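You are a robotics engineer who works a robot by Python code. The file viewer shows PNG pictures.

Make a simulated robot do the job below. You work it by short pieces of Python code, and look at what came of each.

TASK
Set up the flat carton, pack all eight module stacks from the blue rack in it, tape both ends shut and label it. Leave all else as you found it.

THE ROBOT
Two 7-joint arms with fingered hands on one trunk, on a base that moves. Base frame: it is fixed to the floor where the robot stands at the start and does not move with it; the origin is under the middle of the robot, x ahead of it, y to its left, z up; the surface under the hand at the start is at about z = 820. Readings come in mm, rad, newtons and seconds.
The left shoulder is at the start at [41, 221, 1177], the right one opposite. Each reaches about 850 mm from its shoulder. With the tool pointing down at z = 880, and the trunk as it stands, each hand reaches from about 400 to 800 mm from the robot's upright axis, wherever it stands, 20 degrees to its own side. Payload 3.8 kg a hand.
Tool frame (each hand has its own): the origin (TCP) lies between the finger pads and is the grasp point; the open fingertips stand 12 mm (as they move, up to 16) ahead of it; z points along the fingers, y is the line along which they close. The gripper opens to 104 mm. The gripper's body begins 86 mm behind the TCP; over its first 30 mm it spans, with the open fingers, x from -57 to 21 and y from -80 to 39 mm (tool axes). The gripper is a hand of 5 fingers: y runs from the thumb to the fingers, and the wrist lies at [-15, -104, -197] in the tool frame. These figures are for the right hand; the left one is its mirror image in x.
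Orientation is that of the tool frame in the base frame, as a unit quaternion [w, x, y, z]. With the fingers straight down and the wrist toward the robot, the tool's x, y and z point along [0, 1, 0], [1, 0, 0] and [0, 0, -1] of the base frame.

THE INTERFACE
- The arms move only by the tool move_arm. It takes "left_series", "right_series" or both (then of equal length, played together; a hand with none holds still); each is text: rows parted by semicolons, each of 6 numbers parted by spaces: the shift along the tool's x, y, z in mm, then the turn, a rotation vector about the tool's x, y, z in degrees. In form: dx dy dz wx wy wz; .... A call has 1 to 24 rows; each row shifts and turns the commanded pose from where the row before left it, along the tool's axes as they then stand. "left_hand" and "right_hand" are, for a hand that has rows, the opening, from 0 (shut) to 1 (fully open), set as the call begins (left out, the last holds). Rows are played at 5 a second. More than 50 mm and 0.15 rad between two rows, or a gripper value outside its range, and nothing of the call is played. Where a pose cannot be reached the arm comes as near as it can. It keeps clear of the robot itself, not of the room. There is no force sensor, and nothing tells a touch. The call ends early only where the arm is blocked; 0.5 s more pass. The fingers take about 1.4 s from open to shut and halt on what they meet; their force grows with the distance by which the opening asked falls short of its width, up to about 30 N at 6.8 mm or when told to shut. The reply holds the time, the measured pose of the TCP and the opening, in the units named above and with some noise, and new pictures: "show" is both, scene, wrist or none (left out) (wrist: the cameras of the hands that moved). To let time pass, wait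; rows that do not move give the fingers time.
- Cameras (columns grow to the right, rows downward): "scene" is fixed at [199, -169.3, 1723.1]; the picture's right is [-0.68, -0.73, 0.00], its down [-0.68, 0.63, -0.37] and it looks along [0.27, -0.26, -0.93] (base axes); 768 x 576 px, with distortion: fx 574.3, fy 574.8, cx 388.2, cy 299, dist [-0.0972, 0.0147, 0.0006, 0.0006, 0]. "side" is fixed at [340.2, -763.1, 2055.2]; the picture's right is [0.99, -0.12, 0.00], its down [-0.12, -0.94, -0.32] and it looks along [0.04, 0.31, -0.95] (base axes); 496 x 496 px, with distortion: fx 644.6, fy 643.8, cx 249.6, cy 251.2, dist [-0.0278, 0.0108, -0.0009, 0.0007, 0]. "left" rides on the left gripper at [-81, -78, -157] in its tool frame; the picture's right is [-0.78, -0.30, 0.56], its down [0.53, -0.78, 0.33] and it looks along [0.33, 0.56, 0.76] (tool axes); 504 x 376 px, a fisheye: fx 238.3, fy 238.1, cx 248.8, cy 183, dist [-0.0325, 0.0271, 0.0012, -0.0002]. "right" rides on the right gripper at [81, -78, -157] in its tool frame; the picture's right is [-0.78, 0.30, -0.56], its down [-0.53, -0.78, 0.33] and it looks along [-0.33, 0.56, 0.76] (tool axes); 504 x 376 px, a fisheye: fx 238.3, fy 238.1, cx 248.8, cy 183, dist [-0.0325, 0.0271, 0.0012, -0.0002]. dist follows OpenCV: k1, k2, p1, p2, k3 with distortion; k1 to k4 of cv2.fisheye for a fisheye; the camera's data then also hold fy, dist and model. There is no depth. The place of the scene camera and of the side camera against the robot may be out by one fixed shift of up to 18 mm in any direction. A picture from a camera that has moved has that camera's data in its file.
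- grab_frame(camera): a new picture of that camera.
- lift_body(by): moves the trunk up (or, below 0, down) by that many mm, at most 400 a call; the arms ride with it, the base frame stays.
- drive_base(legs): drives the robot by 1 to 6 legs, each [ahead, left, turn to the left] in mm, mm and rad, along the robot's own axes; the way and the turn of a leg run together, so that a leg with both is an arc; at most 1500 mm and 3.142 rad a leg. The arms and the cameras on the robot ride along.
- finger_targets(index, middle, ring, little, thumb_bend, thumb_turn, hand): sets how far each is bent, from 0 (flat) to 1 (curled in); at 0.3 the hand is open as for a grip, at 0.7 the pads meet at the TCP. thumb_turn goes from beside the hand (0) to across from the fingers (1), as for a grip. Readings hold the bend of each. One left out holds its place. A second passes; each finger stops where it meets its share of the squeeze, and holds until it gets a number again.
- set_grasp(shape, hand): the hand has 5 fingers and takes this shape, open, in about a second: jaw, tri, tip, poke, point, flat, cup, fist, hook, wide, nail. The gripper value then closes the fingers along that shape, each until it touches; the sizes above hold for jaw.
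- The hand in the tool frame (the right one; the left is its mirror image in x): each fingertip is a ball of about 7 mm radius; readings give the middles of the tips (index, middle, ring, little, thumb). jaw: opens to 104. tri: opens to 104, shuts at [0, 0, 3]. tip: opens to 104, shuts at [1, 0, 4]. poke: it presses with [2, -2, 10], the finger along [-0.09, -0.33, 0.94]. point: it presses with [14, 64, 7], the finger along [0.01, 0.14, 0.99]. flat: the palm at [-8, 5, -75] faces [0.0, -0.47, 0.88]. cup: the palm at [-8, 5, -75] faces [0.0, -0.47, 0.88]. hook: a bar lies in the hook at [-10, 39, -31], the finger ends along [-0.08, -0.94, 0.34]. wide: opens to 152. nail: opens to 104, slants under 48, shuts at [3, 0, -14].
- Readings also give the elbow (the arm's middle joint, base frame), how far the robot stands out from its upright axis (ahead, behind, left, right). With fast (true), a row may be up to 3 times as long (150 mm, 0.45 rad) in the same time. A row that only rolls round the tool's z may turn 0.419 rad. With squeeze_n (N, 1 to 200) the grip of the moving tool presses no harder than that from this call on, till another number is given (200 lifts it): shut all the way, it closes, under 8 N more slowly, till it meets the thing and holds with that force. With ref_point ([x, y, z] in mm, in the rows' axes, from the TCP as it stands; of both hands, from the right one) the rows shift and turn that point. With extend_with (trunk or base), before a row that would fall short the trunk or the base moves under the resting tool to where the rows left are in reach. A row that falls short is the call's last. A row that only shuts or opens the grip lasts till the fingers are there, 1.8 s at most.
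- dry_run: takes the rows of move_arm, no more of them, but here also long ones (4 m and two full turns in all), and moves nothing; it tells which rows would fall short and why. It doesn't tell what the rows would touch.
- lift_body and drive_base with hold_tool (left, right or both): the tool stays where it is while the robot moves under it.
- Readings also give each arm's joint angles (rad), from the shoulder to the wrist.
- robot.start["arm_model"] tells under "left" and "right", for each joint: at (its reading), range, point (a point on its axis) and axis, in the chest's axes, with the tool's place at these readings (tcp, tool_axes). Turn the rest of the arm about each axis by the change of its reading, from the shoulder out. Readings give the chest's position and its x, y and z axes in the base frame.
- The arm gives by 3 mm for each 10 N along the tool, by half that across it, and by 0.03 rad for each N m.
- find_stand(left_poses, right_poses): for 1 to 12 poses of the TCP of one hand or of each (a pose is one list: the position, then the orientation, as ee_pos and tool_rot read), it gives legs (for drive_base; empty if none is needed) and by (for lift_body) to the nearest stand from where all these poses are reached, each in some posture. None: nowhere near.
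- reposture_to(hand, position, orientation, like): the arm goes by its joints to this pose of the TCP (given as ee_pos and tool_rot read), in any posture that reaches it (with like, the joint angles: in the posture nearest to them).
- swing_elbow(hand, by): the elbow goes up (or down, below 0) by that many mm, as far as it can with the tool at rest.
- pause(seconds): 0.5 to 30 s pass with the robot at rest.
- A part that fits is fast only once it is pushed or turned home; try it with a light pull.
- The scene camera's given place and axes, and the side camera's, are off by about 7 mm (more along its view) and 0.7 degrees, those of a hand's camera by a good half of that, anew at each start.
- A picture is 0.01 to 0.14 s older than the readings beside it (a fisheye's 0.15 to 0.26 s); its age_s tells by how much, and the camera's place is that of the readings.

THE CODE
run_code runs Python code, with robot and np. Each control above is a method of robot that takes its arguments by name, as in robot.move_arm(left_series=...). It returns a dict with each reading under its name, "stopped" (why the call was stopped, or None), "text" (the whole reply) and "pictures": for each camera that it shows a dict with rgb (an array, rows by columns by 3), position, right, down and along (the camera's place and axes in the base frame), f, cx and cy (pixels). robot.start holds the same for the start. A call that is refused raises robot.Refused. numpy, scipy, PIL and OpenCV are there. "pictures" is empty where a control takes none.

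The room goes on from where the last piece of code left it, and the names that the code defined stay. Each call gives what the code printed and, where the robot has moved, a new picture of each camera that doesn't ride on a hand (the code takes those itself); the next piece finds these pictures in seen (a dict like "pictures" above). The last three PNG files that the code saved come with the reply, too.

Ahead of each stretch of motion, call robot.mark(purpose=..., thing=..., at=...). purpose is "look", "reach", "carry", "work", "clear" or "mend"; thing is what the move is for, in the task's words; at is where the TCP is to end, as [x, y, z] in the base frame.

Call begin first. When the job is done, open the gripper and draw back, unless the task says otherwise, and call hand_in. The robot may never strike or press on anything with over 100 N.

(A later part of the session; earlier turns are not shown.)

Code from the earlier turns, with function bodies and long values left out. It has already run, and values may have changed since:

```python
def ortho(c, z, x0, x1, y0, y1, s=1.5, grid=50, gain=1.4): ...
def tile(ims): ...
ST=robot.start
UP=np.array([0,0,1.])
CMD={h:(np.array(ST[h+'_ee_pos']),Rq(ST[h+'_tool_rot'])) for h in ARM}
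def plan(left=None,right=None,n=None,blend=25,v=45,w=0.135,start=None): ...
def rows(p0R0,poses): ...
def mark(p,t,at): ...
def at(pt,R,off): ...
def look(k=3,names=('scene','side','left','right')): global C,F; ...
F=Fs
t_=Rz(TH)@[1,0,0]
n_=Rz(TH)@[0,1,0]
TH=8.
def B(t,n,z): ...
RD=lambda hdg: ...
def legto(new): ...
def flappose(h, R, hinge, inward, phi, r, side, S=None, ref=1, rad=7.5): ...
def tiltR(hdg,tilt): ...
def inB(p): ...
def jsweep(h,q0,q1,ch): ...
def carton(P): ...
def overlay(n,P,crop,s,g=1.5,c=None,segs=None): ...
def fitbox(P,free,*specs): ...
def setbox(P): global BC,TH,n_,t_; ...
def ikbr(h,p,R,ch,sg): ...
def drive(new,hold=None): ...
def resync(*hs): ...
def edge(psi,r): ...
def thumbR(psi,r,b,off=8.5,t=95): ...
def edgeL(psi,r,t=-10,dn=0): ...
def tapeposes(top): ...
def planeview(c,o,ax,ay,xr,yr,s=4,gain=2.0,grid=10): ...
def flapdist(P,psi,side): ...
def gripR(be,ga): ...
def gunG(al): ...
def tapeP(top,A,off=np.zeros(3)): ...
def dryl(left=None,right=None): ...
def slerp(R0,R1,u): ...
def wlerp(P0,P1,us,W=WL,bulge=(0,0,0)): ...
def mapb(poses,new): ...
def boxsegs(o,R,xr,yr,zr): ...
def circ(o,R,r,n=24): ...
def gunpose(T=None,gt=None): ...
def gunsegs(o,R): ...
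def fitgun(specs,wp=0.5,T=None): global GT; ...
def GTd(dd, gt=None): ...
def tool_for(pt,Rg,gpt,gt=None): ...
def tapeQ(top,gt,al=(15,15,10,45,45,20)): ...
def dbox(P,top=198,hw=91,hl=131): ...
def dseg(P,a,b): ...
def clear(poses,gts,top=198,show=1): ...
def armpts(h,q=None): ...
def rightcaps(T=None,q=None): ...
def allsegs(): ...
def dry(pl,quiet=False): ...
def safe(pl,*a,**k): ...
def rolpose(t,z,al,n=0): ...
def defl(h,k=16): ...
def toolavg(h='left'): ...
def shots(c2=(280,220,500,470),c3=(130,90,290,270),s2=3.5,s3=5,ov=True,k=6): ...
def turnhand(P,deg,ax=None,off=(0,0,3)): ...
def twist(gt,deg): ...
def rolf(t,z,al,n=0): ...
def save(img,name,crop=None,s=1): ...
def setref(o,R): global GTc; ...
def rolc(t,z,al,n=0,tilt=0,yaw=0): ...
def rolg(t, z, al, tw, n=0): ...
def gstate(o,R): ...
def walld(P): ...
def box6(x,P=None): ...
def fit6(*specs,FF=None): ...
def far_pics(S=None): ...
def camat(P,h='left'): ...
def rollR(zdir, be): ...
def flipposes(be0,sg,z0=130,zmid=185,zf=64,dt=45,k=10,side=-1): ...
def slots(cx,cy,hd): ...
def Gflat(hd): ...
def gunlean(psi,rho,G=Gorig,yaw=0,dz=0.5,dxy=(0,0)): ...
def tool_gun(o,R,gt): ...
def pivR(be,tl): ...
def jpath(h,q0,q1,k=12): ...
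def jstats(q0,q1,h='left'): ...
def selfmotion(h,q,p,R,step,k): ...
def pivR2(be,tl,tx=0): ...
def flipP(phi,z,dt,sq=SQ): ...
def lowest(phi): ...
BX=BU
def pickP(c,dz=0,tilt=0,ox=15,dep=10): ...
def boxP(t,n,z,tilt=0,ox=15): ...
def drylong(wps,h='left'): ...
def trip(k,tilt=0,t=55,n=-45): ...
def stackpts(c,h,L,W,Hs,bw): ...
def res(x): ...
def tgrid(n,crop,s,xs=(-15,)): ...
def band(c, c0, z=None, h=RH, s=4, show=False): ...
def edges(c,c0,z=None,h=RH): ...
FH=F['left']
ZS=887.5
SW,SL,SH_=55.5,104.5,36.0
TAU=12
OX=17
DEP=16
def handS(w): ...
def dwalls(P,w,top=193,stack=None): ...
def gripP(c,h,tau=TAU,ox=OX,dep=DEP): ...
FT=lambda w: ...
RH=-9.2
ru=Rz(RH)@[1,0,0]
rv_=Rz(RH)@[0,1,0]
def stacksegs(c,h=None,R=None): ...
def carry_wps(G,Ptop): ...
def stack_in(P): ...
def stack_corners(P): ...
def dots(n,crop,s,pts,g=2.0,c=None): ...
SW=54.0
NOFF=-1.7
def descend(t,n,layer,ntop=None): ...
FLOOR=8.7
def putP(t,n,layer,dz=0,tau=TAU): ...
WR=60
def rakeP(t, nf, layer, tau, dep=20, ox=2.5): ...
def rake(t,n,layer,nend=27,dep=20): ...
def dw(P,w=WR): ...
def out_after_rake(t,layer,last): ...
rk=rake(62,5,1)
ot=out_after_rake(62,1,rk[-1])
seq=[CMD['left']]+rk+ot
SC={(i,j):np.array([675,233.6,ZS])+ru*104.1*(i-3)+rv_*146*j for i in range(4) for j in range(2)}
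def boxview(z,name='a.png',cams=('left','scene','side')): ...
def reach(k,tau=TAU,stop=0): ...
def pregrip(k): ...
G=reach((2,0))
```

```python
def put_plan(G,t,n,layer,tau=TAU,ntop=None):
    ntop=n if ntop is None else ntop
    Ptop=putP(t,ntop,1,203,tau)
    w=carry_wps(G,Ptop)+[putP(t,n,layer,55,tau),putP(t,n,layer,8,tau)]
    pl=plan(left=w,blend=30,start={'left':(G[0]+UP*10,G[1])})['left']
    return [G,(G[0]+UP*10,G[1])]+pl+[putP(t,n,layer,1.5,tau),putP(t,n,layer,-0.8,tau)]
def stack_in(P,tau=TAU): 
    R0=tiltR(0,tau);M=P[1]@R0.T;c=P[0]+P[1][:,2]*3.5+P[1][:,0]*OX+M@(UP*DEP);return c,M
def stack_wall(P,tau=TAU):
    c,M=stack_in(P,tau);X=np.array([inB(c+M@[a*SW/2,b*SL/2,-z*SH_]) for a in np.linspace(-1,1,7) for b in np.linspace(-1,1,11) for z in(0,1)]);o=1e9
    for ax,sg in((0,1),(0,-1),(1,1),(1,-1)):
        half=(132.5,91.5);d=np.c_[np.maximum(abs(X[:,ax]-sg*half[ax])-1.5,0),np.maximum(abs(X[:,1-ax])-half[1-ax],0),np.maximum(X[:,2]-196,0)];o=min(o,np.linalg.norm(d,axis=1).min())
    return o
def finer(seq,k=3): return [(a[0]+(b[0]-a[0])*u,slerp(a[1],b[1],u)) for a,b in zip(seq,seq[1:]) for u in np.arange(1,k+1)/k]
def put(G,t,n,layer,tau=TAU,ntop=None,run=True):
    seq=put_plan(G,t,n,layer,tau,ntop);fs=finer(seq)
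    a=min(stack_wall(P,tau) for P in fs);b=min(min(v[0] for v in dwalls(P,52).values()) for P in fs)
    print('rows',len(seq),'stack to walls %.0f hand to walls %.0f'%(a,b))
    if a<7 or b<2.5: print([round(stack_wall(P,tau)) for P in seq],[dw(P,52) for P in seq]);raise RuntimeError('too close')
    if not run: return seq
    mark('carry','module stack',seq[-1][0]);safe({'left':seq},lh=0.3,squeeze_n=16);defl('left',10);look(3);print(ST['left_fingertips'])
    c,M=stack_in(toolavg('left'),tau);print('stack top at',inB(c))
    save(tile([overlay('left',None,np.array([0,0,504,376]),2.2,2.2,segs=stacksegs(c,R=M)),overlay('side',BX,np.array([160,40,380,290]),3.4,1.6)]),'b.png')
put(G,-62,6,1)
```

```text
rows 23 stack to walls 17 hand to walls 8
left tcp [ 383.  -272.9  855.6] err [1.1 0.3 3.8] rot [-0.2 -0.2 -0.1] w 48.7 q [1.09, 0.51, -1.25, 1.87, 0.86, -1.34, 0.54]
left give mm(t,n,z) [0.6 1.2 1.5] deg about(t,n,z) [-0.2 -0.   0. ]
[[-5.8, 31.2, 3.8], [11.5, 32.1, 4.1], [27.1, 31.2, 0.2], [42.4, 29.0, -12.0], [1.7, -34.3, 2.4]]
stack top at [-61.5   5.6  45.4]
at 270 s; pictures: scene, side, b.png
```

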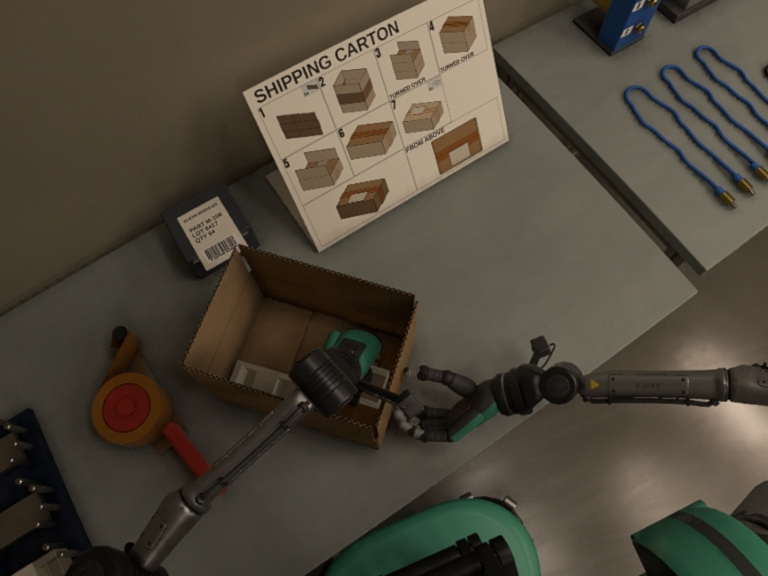

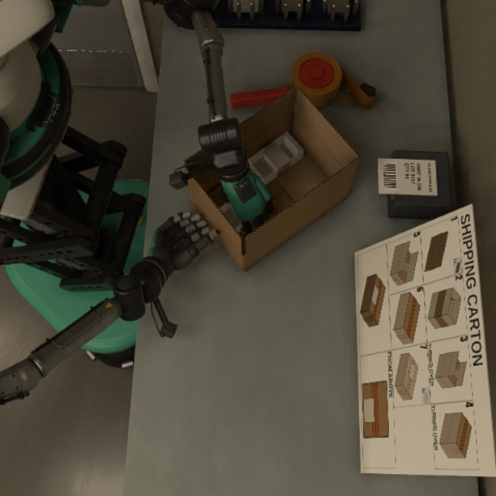

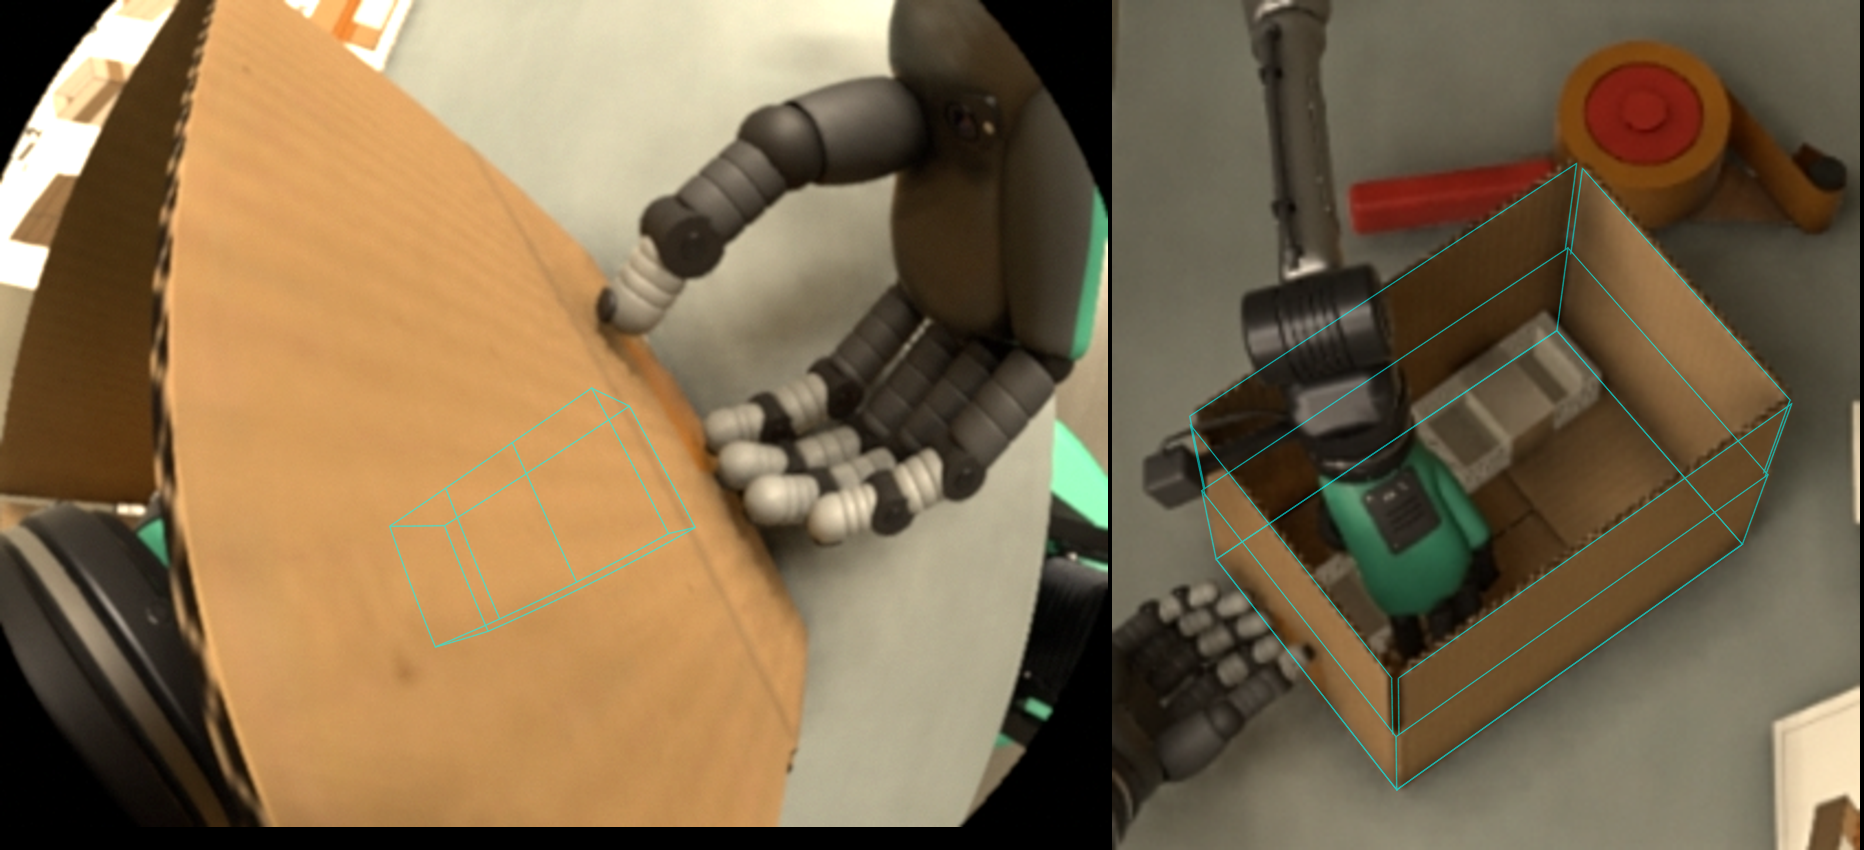

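```python
def do_rake(t,n,layer,nend=27,dep=20):
    rk=rake(t,n,layer,nend,dep);ot=out_after_rake(t,layer,rk[-1]);seq=[CMD['left']]+rk+ot
    print([dw(P) for P in seq]);assert min(min(v[0] for v in dwalls(P,WR).values()) for P in seq)>2
    mark('work','module stack',rk[-1][0]);safe({'left':seq},lh=WR/104)
do_rake(-62,6,1)
look(2,('left',));FBOX=F['left']
G=reach((1,0));pregrip((1,0));Fl=F['left'];look(3,('scene','side'));F['left']=FBOX;boxview(45,'b.png');F['left']=Fl
```

```text
['n8', 'n18', 'r18', 'r23', 'l24', 'l11', 'l6', 'l6', 'l14', 'l23', 'l27', 'l31', 'r48', 'l69', 'l79']
left tcp [ 400.7 -250.4 1084.1] err [ 0.8 -0.3  1.6] rot [ 0.1 -0.1  0.1] w 61.0 q [1.58, 0.45, -1.09, 1.78, 1.33, -1.78, 0.7]
clear of carton 24 rows 15
left tcp [467.1 250.8 876. ] err [-0.4  0.8  1.1] rot [-0.2 -0.3  0.1] w 77.0 q [1.07, 1.97, -1.39, 2.03, 1.44, -0.7, 0.37]
left give mm(t,n,z) [-0.9  1.2 -1. ] deg about(t,n,z) [-0.2 -0.1 -0. ]
at 278 s; pictures: scene, side, a.png, b.png
```

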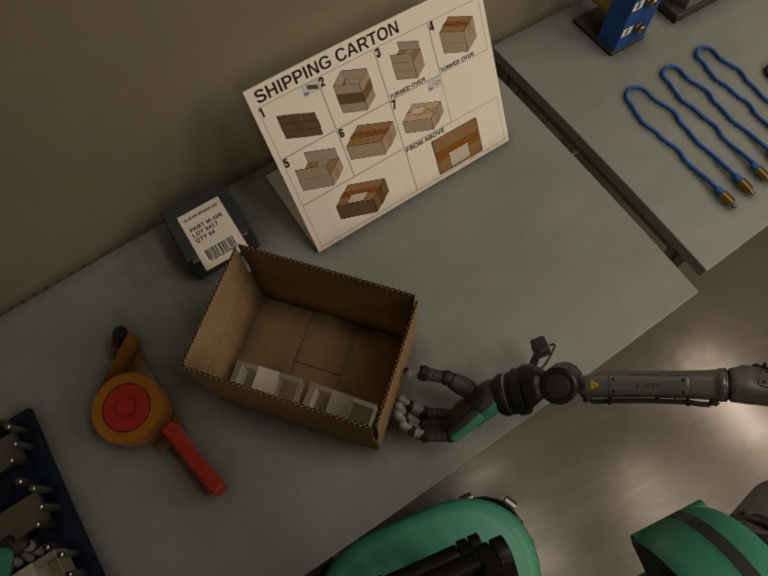

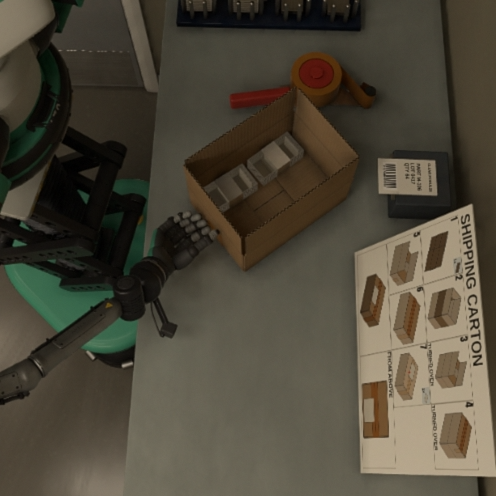

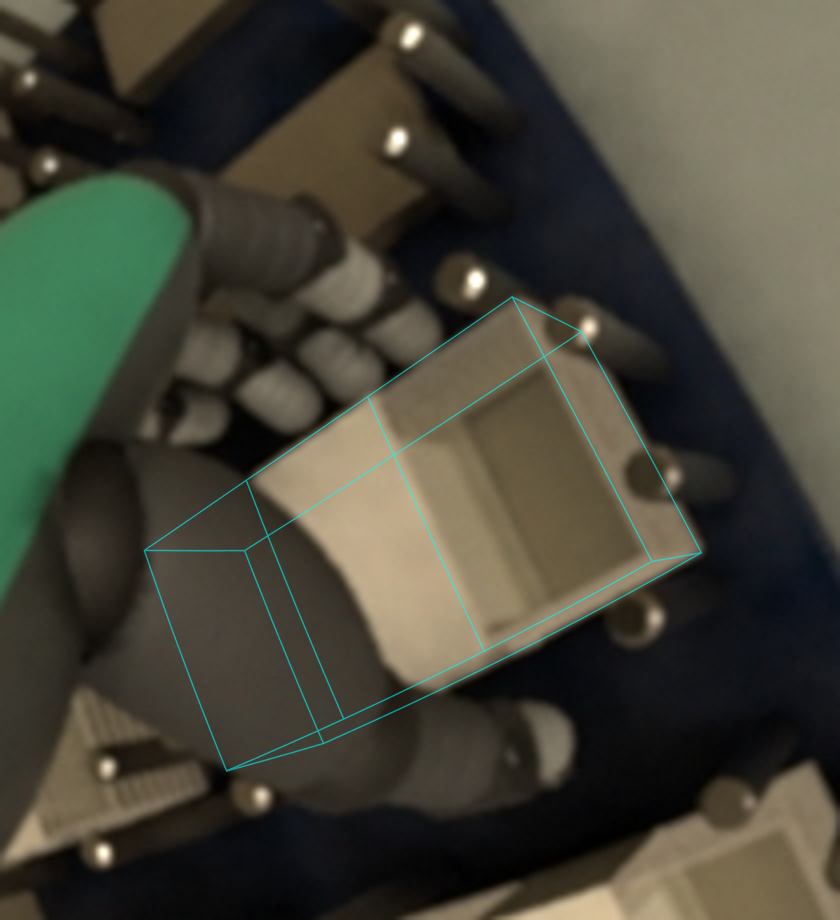

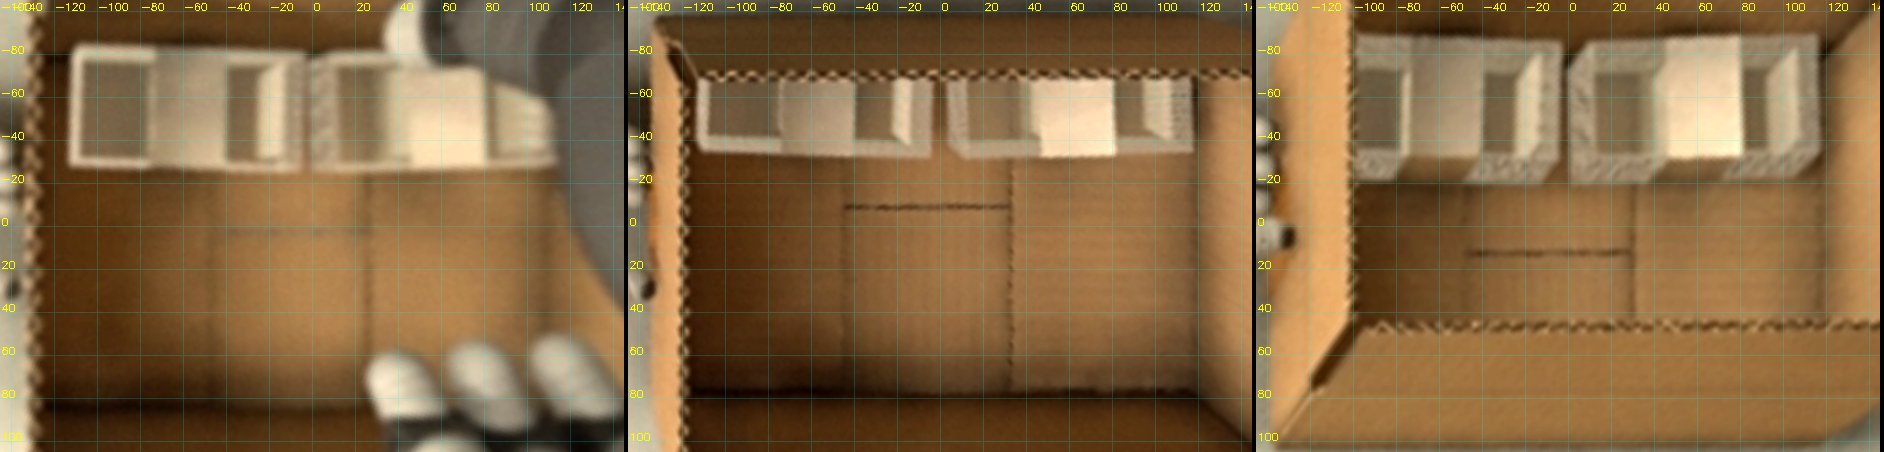

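```python
def dwalls(P,w,top=195,stack=None):
    S=handS(w);X=np.array([inB(p) for p in P[0]+S[:,:3]@P[1].T])-[0,NOFF,0];r=S[:,3];o={}
    for nm,ax,sg in(('far',0,1),('near',0,-1),('left',1,1),('right',1,-1)):
        half=(132.3,91.5);d=np.c_[np.maximum(abs(X[:,ax]-sg*half[ax])-1.5,0),np.maximum(abs(X[:,1-ax])-half[1-ax],0),np.maximum(X[:,2]-top,0)]
        d=np.linalg.norm(d,axis=1)-r;i=d.argmin();o[nm]=(round(d[i],1),S[i,:3].round().astype(int).tolist())
    return o
put(G,62,-16,1,ntop=-8)
```

```text
rows 22 stack to walls 15 hand to walls 8
left tcp [ 501.8 -233.9  854.9] err [ 0.9 -1.9  3.1] rot [-0.1  0.   0.1] w 48.0 q [1.18, 0.58, -1.22, 1.57, 1.07, -1.2, 0.21]
left give mm(t,n,z) [-0.4 -2.8  1.9] deg about(t,n,z) [-0.  -0.   0.1]
[[-5.7, 31.0, 3.9], [10.9, 30.9, 3.9], [27.6, 30.2, 0.2], [43.2, 27.5, -12.1], [0.3, -34.2, 3.2]]
stack top at [ 61.6 -20.5  45.9]
at 283 s; pictures: scene, side, b.png
```

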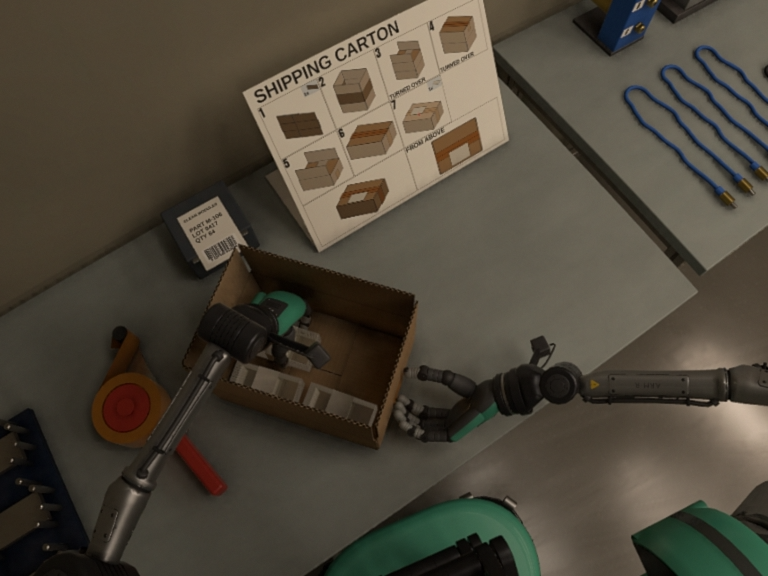

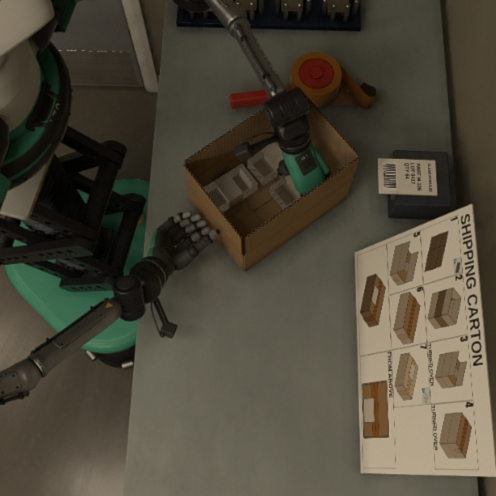

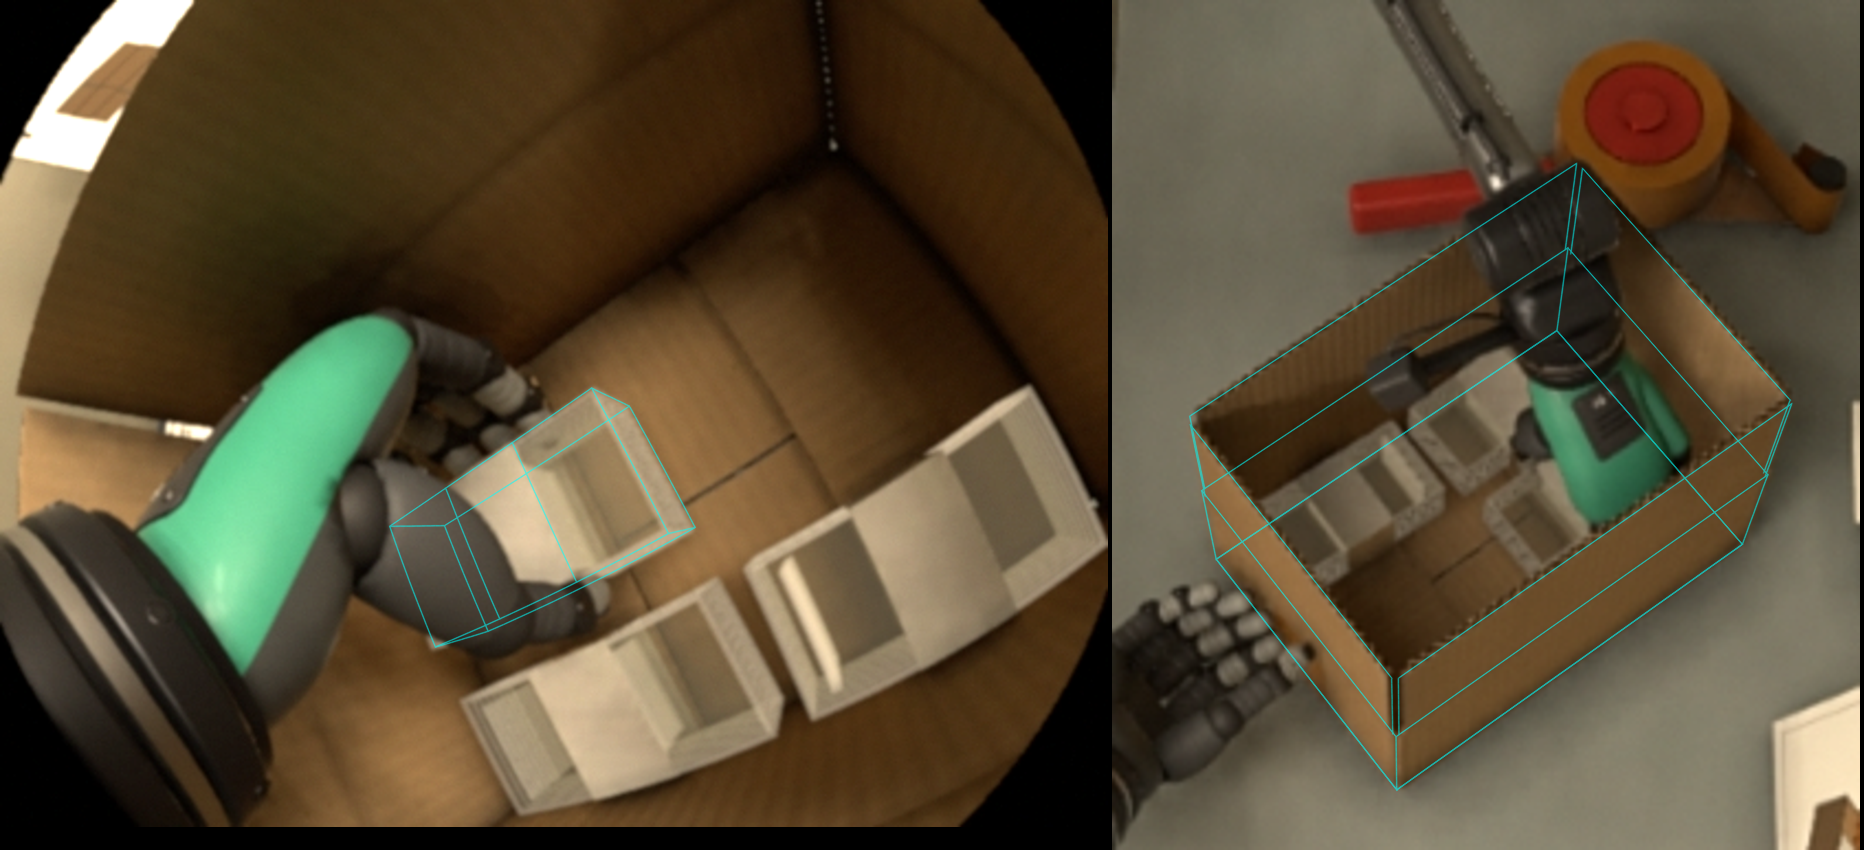

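```python
def do_out(t,n,layer,tau=TAU,dn=0):
    a=putP(t,n+dn,layer,12,tau);top=(B(t+(10 if t<0 else -10),12,250),tiltR(TH-84,max(tau,12)))
    pl=plan(left=[putP(t,n+dn+5,layer,150-36*layer,tau),top],start={'left':a})['left']
    seq=[CMD['left'],a]+pl;print([dw(P) for P in seq]);assert min(min(v[0] for v in dwalls(P,WR).values()) for P in seq)>1
    mark('clear','module stack',top[0]);safe({'left':seq},lh=WR/104)
do_out(62,-16,1,dn=-1.5)
look(2,('left',));FBOX=F['left']
G=reach((0,0));pregrip((0,0));Fl=F['left'];look(3,('scene','side'));F['left']=FBOX;boxview(45,'b.png');F['left']=Fl
```

```text
['r6', 'r4', 'r6', 'r8', 'r12', 'r28', 'f47', 'f60']
left tcp [ 491.6 -201.  1073.8] err [-0.5  1.   3.3] rot [-0.2 -0.1  0. ] w 60.5 q [1.52, 0.64, -1.03, 1.71, 1.32, -1.61, 0.37]
clear of carton 24 rows 15
left tcp [364.7 267.  875.5] err [-0.   0.4  0.6] rot [ 0.  -0.1  0.1] w 77.3 q [1.2, 2.3, -1.63, 2.3, 1.4, -0.62, 0.28]
left give mm(t,n,z) [-1.9 -0.7 -1.8] deg about(t,n,z) [-0.1 -0.1  0.1]
at 289 s; pictures: scene, side, a.png, b.png
```

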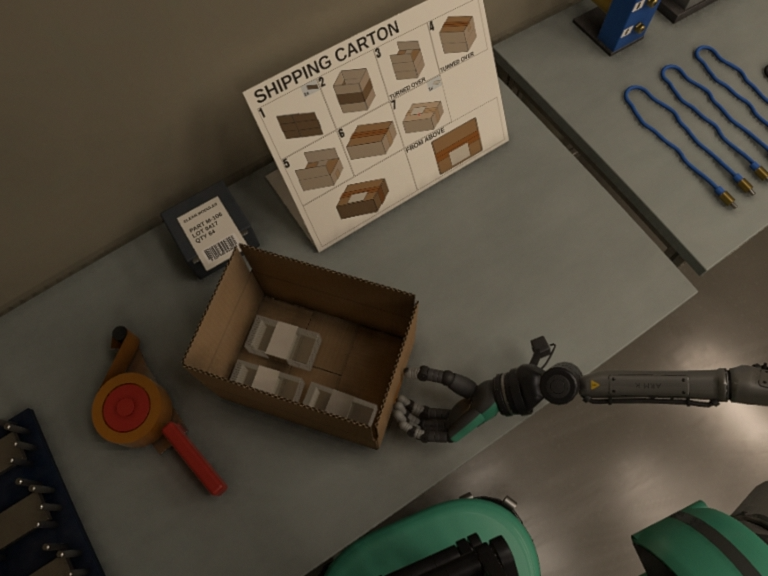

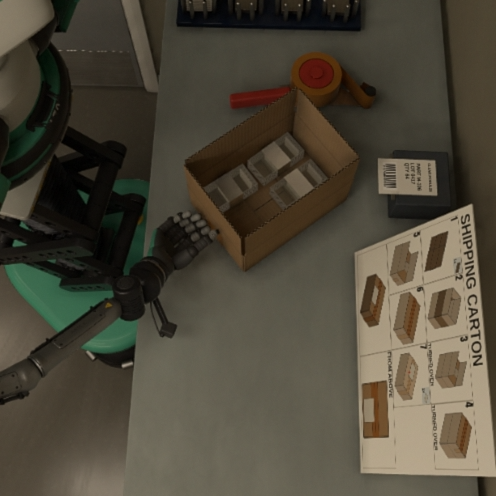

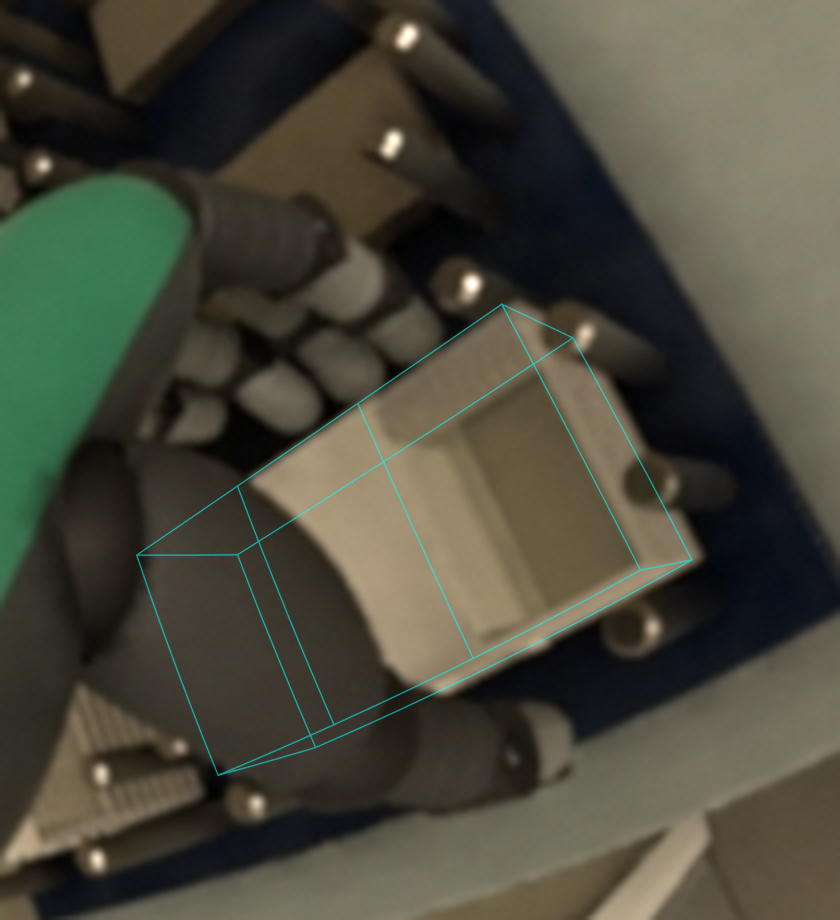

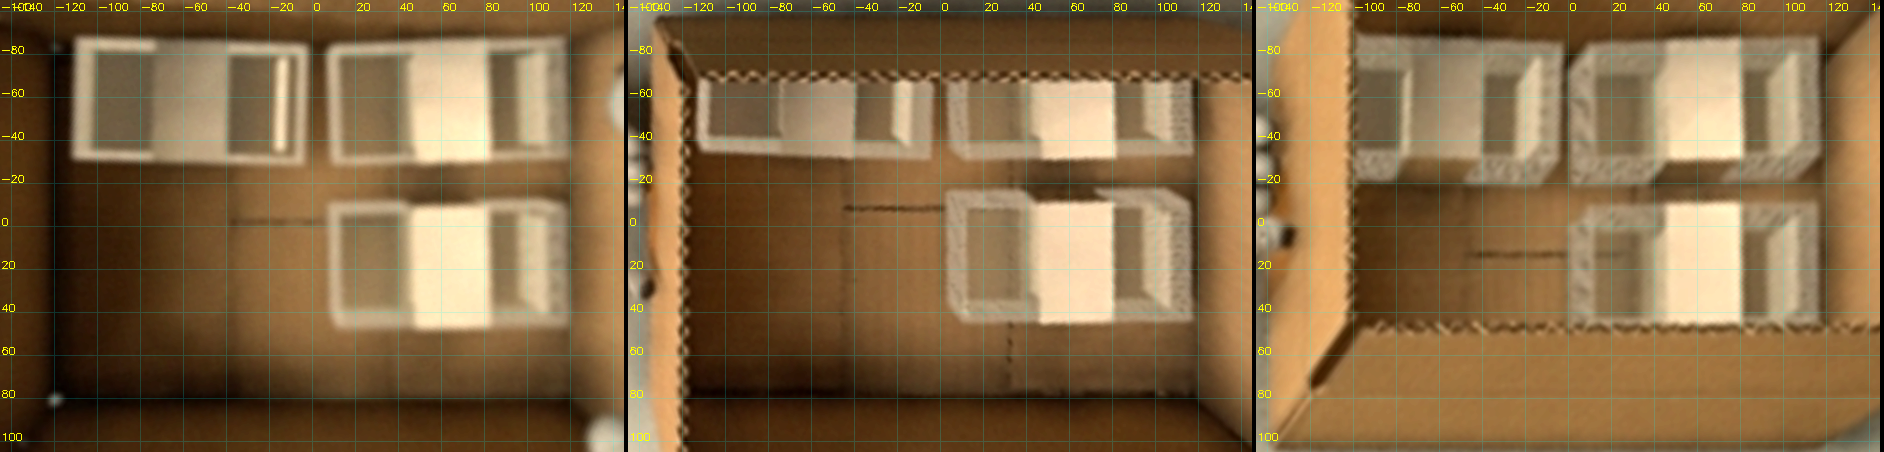

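```python
put(G,-61,-15.5,1,ntop=-8)
```

```text
rows 23 stack to walls 18 hand to walls 6
dry n=23: left hand would fall short: row 7, 8 (row 7: joint 4 at its end (1 is at the shoulder); short by 43.0 mm and 0.07 rad; another posture of the arm reaches the last pose; with extend_with the robot looks for a place from which the rows are in reach)
Traceback (most recent call last):
  File "code230", line 1, in <module>
    put(G,-61,-15.5,1,ntop=-8)
    ~~~^^^^^^^^^^^^^^^^^^^^^^^
  File "code226", line 21, in put
    mark('carry','module stack',seq[-1][0]);safe({'left':seq},lh=0.3,squeeze_n=16);defl('left',10);look(3);print(ST['left_fingertips'])
                                            ~~~~^^^^^^^^^^^^^^^^^^^^^^^^^^^^^^^^^^
  File "code96", line 11, in safe
    if not dry(pl,True): raise RuntimeError('not in reach')
                         ^^^^^^^^^^^^^^^^^^^^^^^^^^^^^^^^^^
RuntimeError: not in reach
at 289 s; pictures: scene, side
```

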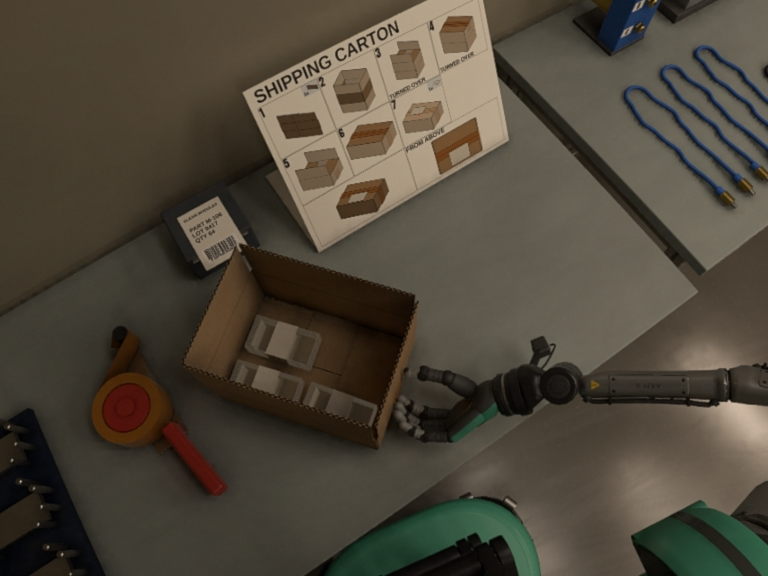

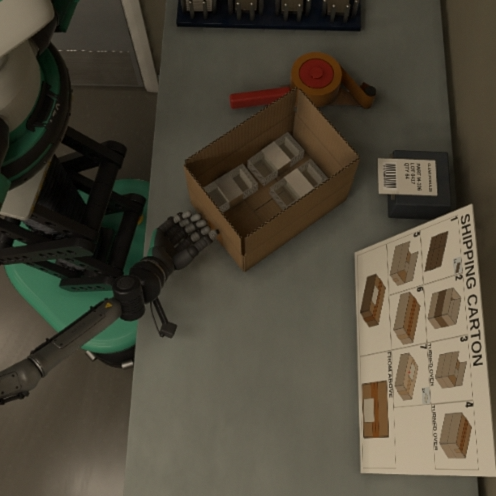

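```python
def carry_wps(G,Ptop):
    up=(G[0]+UP*62,G[1]);e=inB(Ptop[0]);mid=B(e[0]+(inB(G[0])[0]-e[0])*0.3,165,e[2]+6);Rm=slerp(G[1],Ptop[1],0.78)
    if G[0][0]<430:
        mid[0]=max(mid[0],405);a=(up[0]+mid)/2;a[0]=425
        return [up,(a,slerp(G[1],Ptop[1],0.38)),(mid,Rm),Ptop]
    return [up,(mid,Rm),Ptop]
put(G,-61,-15.5,1,ntop=-8)
```

```text
rows 23 stack to walls 18 hand to walls 6
left tcp [ 394.3 -292.4  856.3] err [ 1.1 -0.9  4.5] rot [-0.2 -0.1  0.3] w 48.3 q [1.23, 0.47, -1.37, 1.78, 0.94, -1.26, 0.58]
left give mm(t,n,z) [ 0.8 -2.   2.1] deg about(t,n,z) [-0.3 -0.1  0.2]
[[-5.9, 30.4, 4.5], [10.7, 31.0, 3.5], [28.0, 29.1, -0.1], [43.3, 28.0, -13.5], [1.1, -34.6, 3.4]]
stack top at [-60.2 -19.1  46.1]
at 295 s; pictures: scene, side, b.png
```

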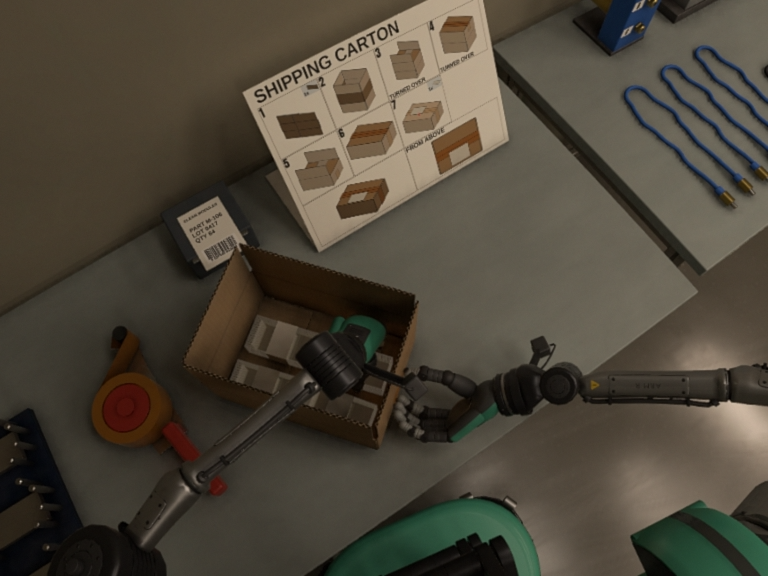

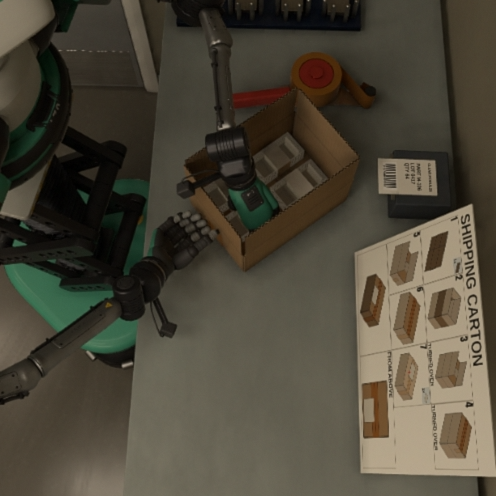

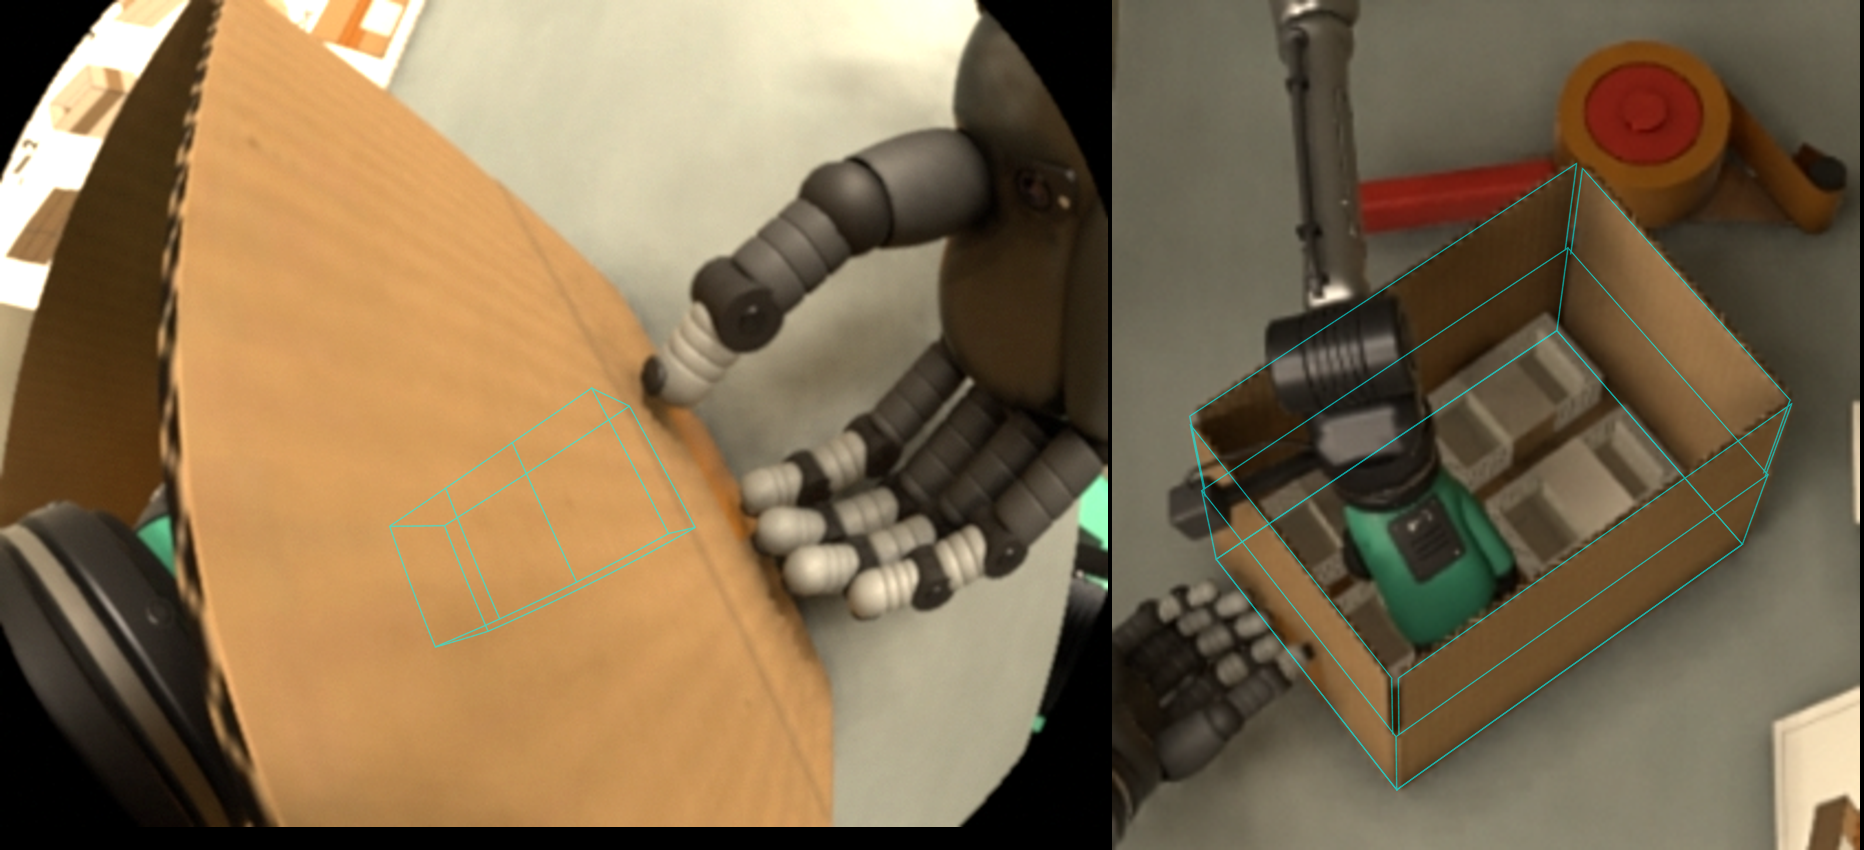

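```python
do_out(-61,-15.5,1,dn=-1)
look(2,('left',));FBOX=F['left']
for z in(885,887.5): print(z,edges(FH,SC[(2,1)],z),SC[(2,1)])
def reach(k,tau=TAU,stop=0):
    G=gripP(SC[k],RH,tau);p,R=CMD['left'];e=inB(p)
    mid=[B(e[0]+(inB(G[0])[0]-e[0])*0.35,170,240),slerp(R,G[1],0.3)];mid[0][0]=max(mid[0][0],415)
    hv=(G[0]+UP*max(stop,70),G[1]);w=[mid]
    if G[0][0]<430: a=(hv[0]+mid[0])/2+UP*15;a[0]=425;w.append((a,slerp(R,G[1],0.75)))
    pl=plan(left=w+[hv]+([] if stop else [(G[0]+UP*8,G[1])]),blend=30)
    if not stop: pl['left'].append(G)
    print('clear of carton %.0f'%min(dbox(P[0]+handS(77)[:,:3]@P[1].T,194)-12 for P in pl['left']),'rows',len(pl['left']))
    mark('reach','module stack',G[0]);safe(pl,lh=0.74);return G
G=reach((0,1),stop=55);look(3)
save(tile([overlay('left',None,np.array([140,100,400,376]),3.5,1.8,segs=stacksegs(SC[(0,1)],RH)+stacksegs(SC[(1,1)],RH)),ortho(F['left'],ZS,320,560,340,520,4,20,1.7)]),'a.png')
print(edges(F['left'],SC[(0,1)]),SC[(0,1)])
Fl=F['left'];F['left']=FBOX;boxview(45,'b.png');F['left']=Fl
```

```text
['r6', 'r5', 'r6', 'r9', 'r13', 'r29', 'l53', 'l64']
left tcp [ 401.7 -252.4 1072.3] err [-0.5 -0.2  1.8] rot [-0.1  0.1  0.2] w 60.8 q [1.53, 0.52, -1.08, 1.88, 1.28, -1.66, 0.66]
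885 (array([597.9, 399.8, 885. ]), np.float64(-8.473642733453795), np.float64(57.67292369902771), np.float64(35.18665421167472)) [595.6 394.4 887.5]
887.5 (array([597.7, 397.1, 887.5]), np.float64(-8.571363475175689), np.float64(57.02528919170908), np.float64(34.77921699054103)) [595.6 394.4 887.5]
clear of carton 23 rows 17
left tcp [387.6 414.  946.6] err [-0.5  3.2  1.7] rot [-0.3 -0.3  0.2] w 78.3 q [1.4, 2.32, -1.53, 1.83, 1.88, -0.94, -0.37]
(array([390.4, 434.3, 887.5]), np.float64(-8.99232833161992), np.float64(57.365680625575344), np.float64(34.27321458980438)) [390.1 427.7 887.5]
at 301 s; pictures: scene, side, a.png, b.png
```

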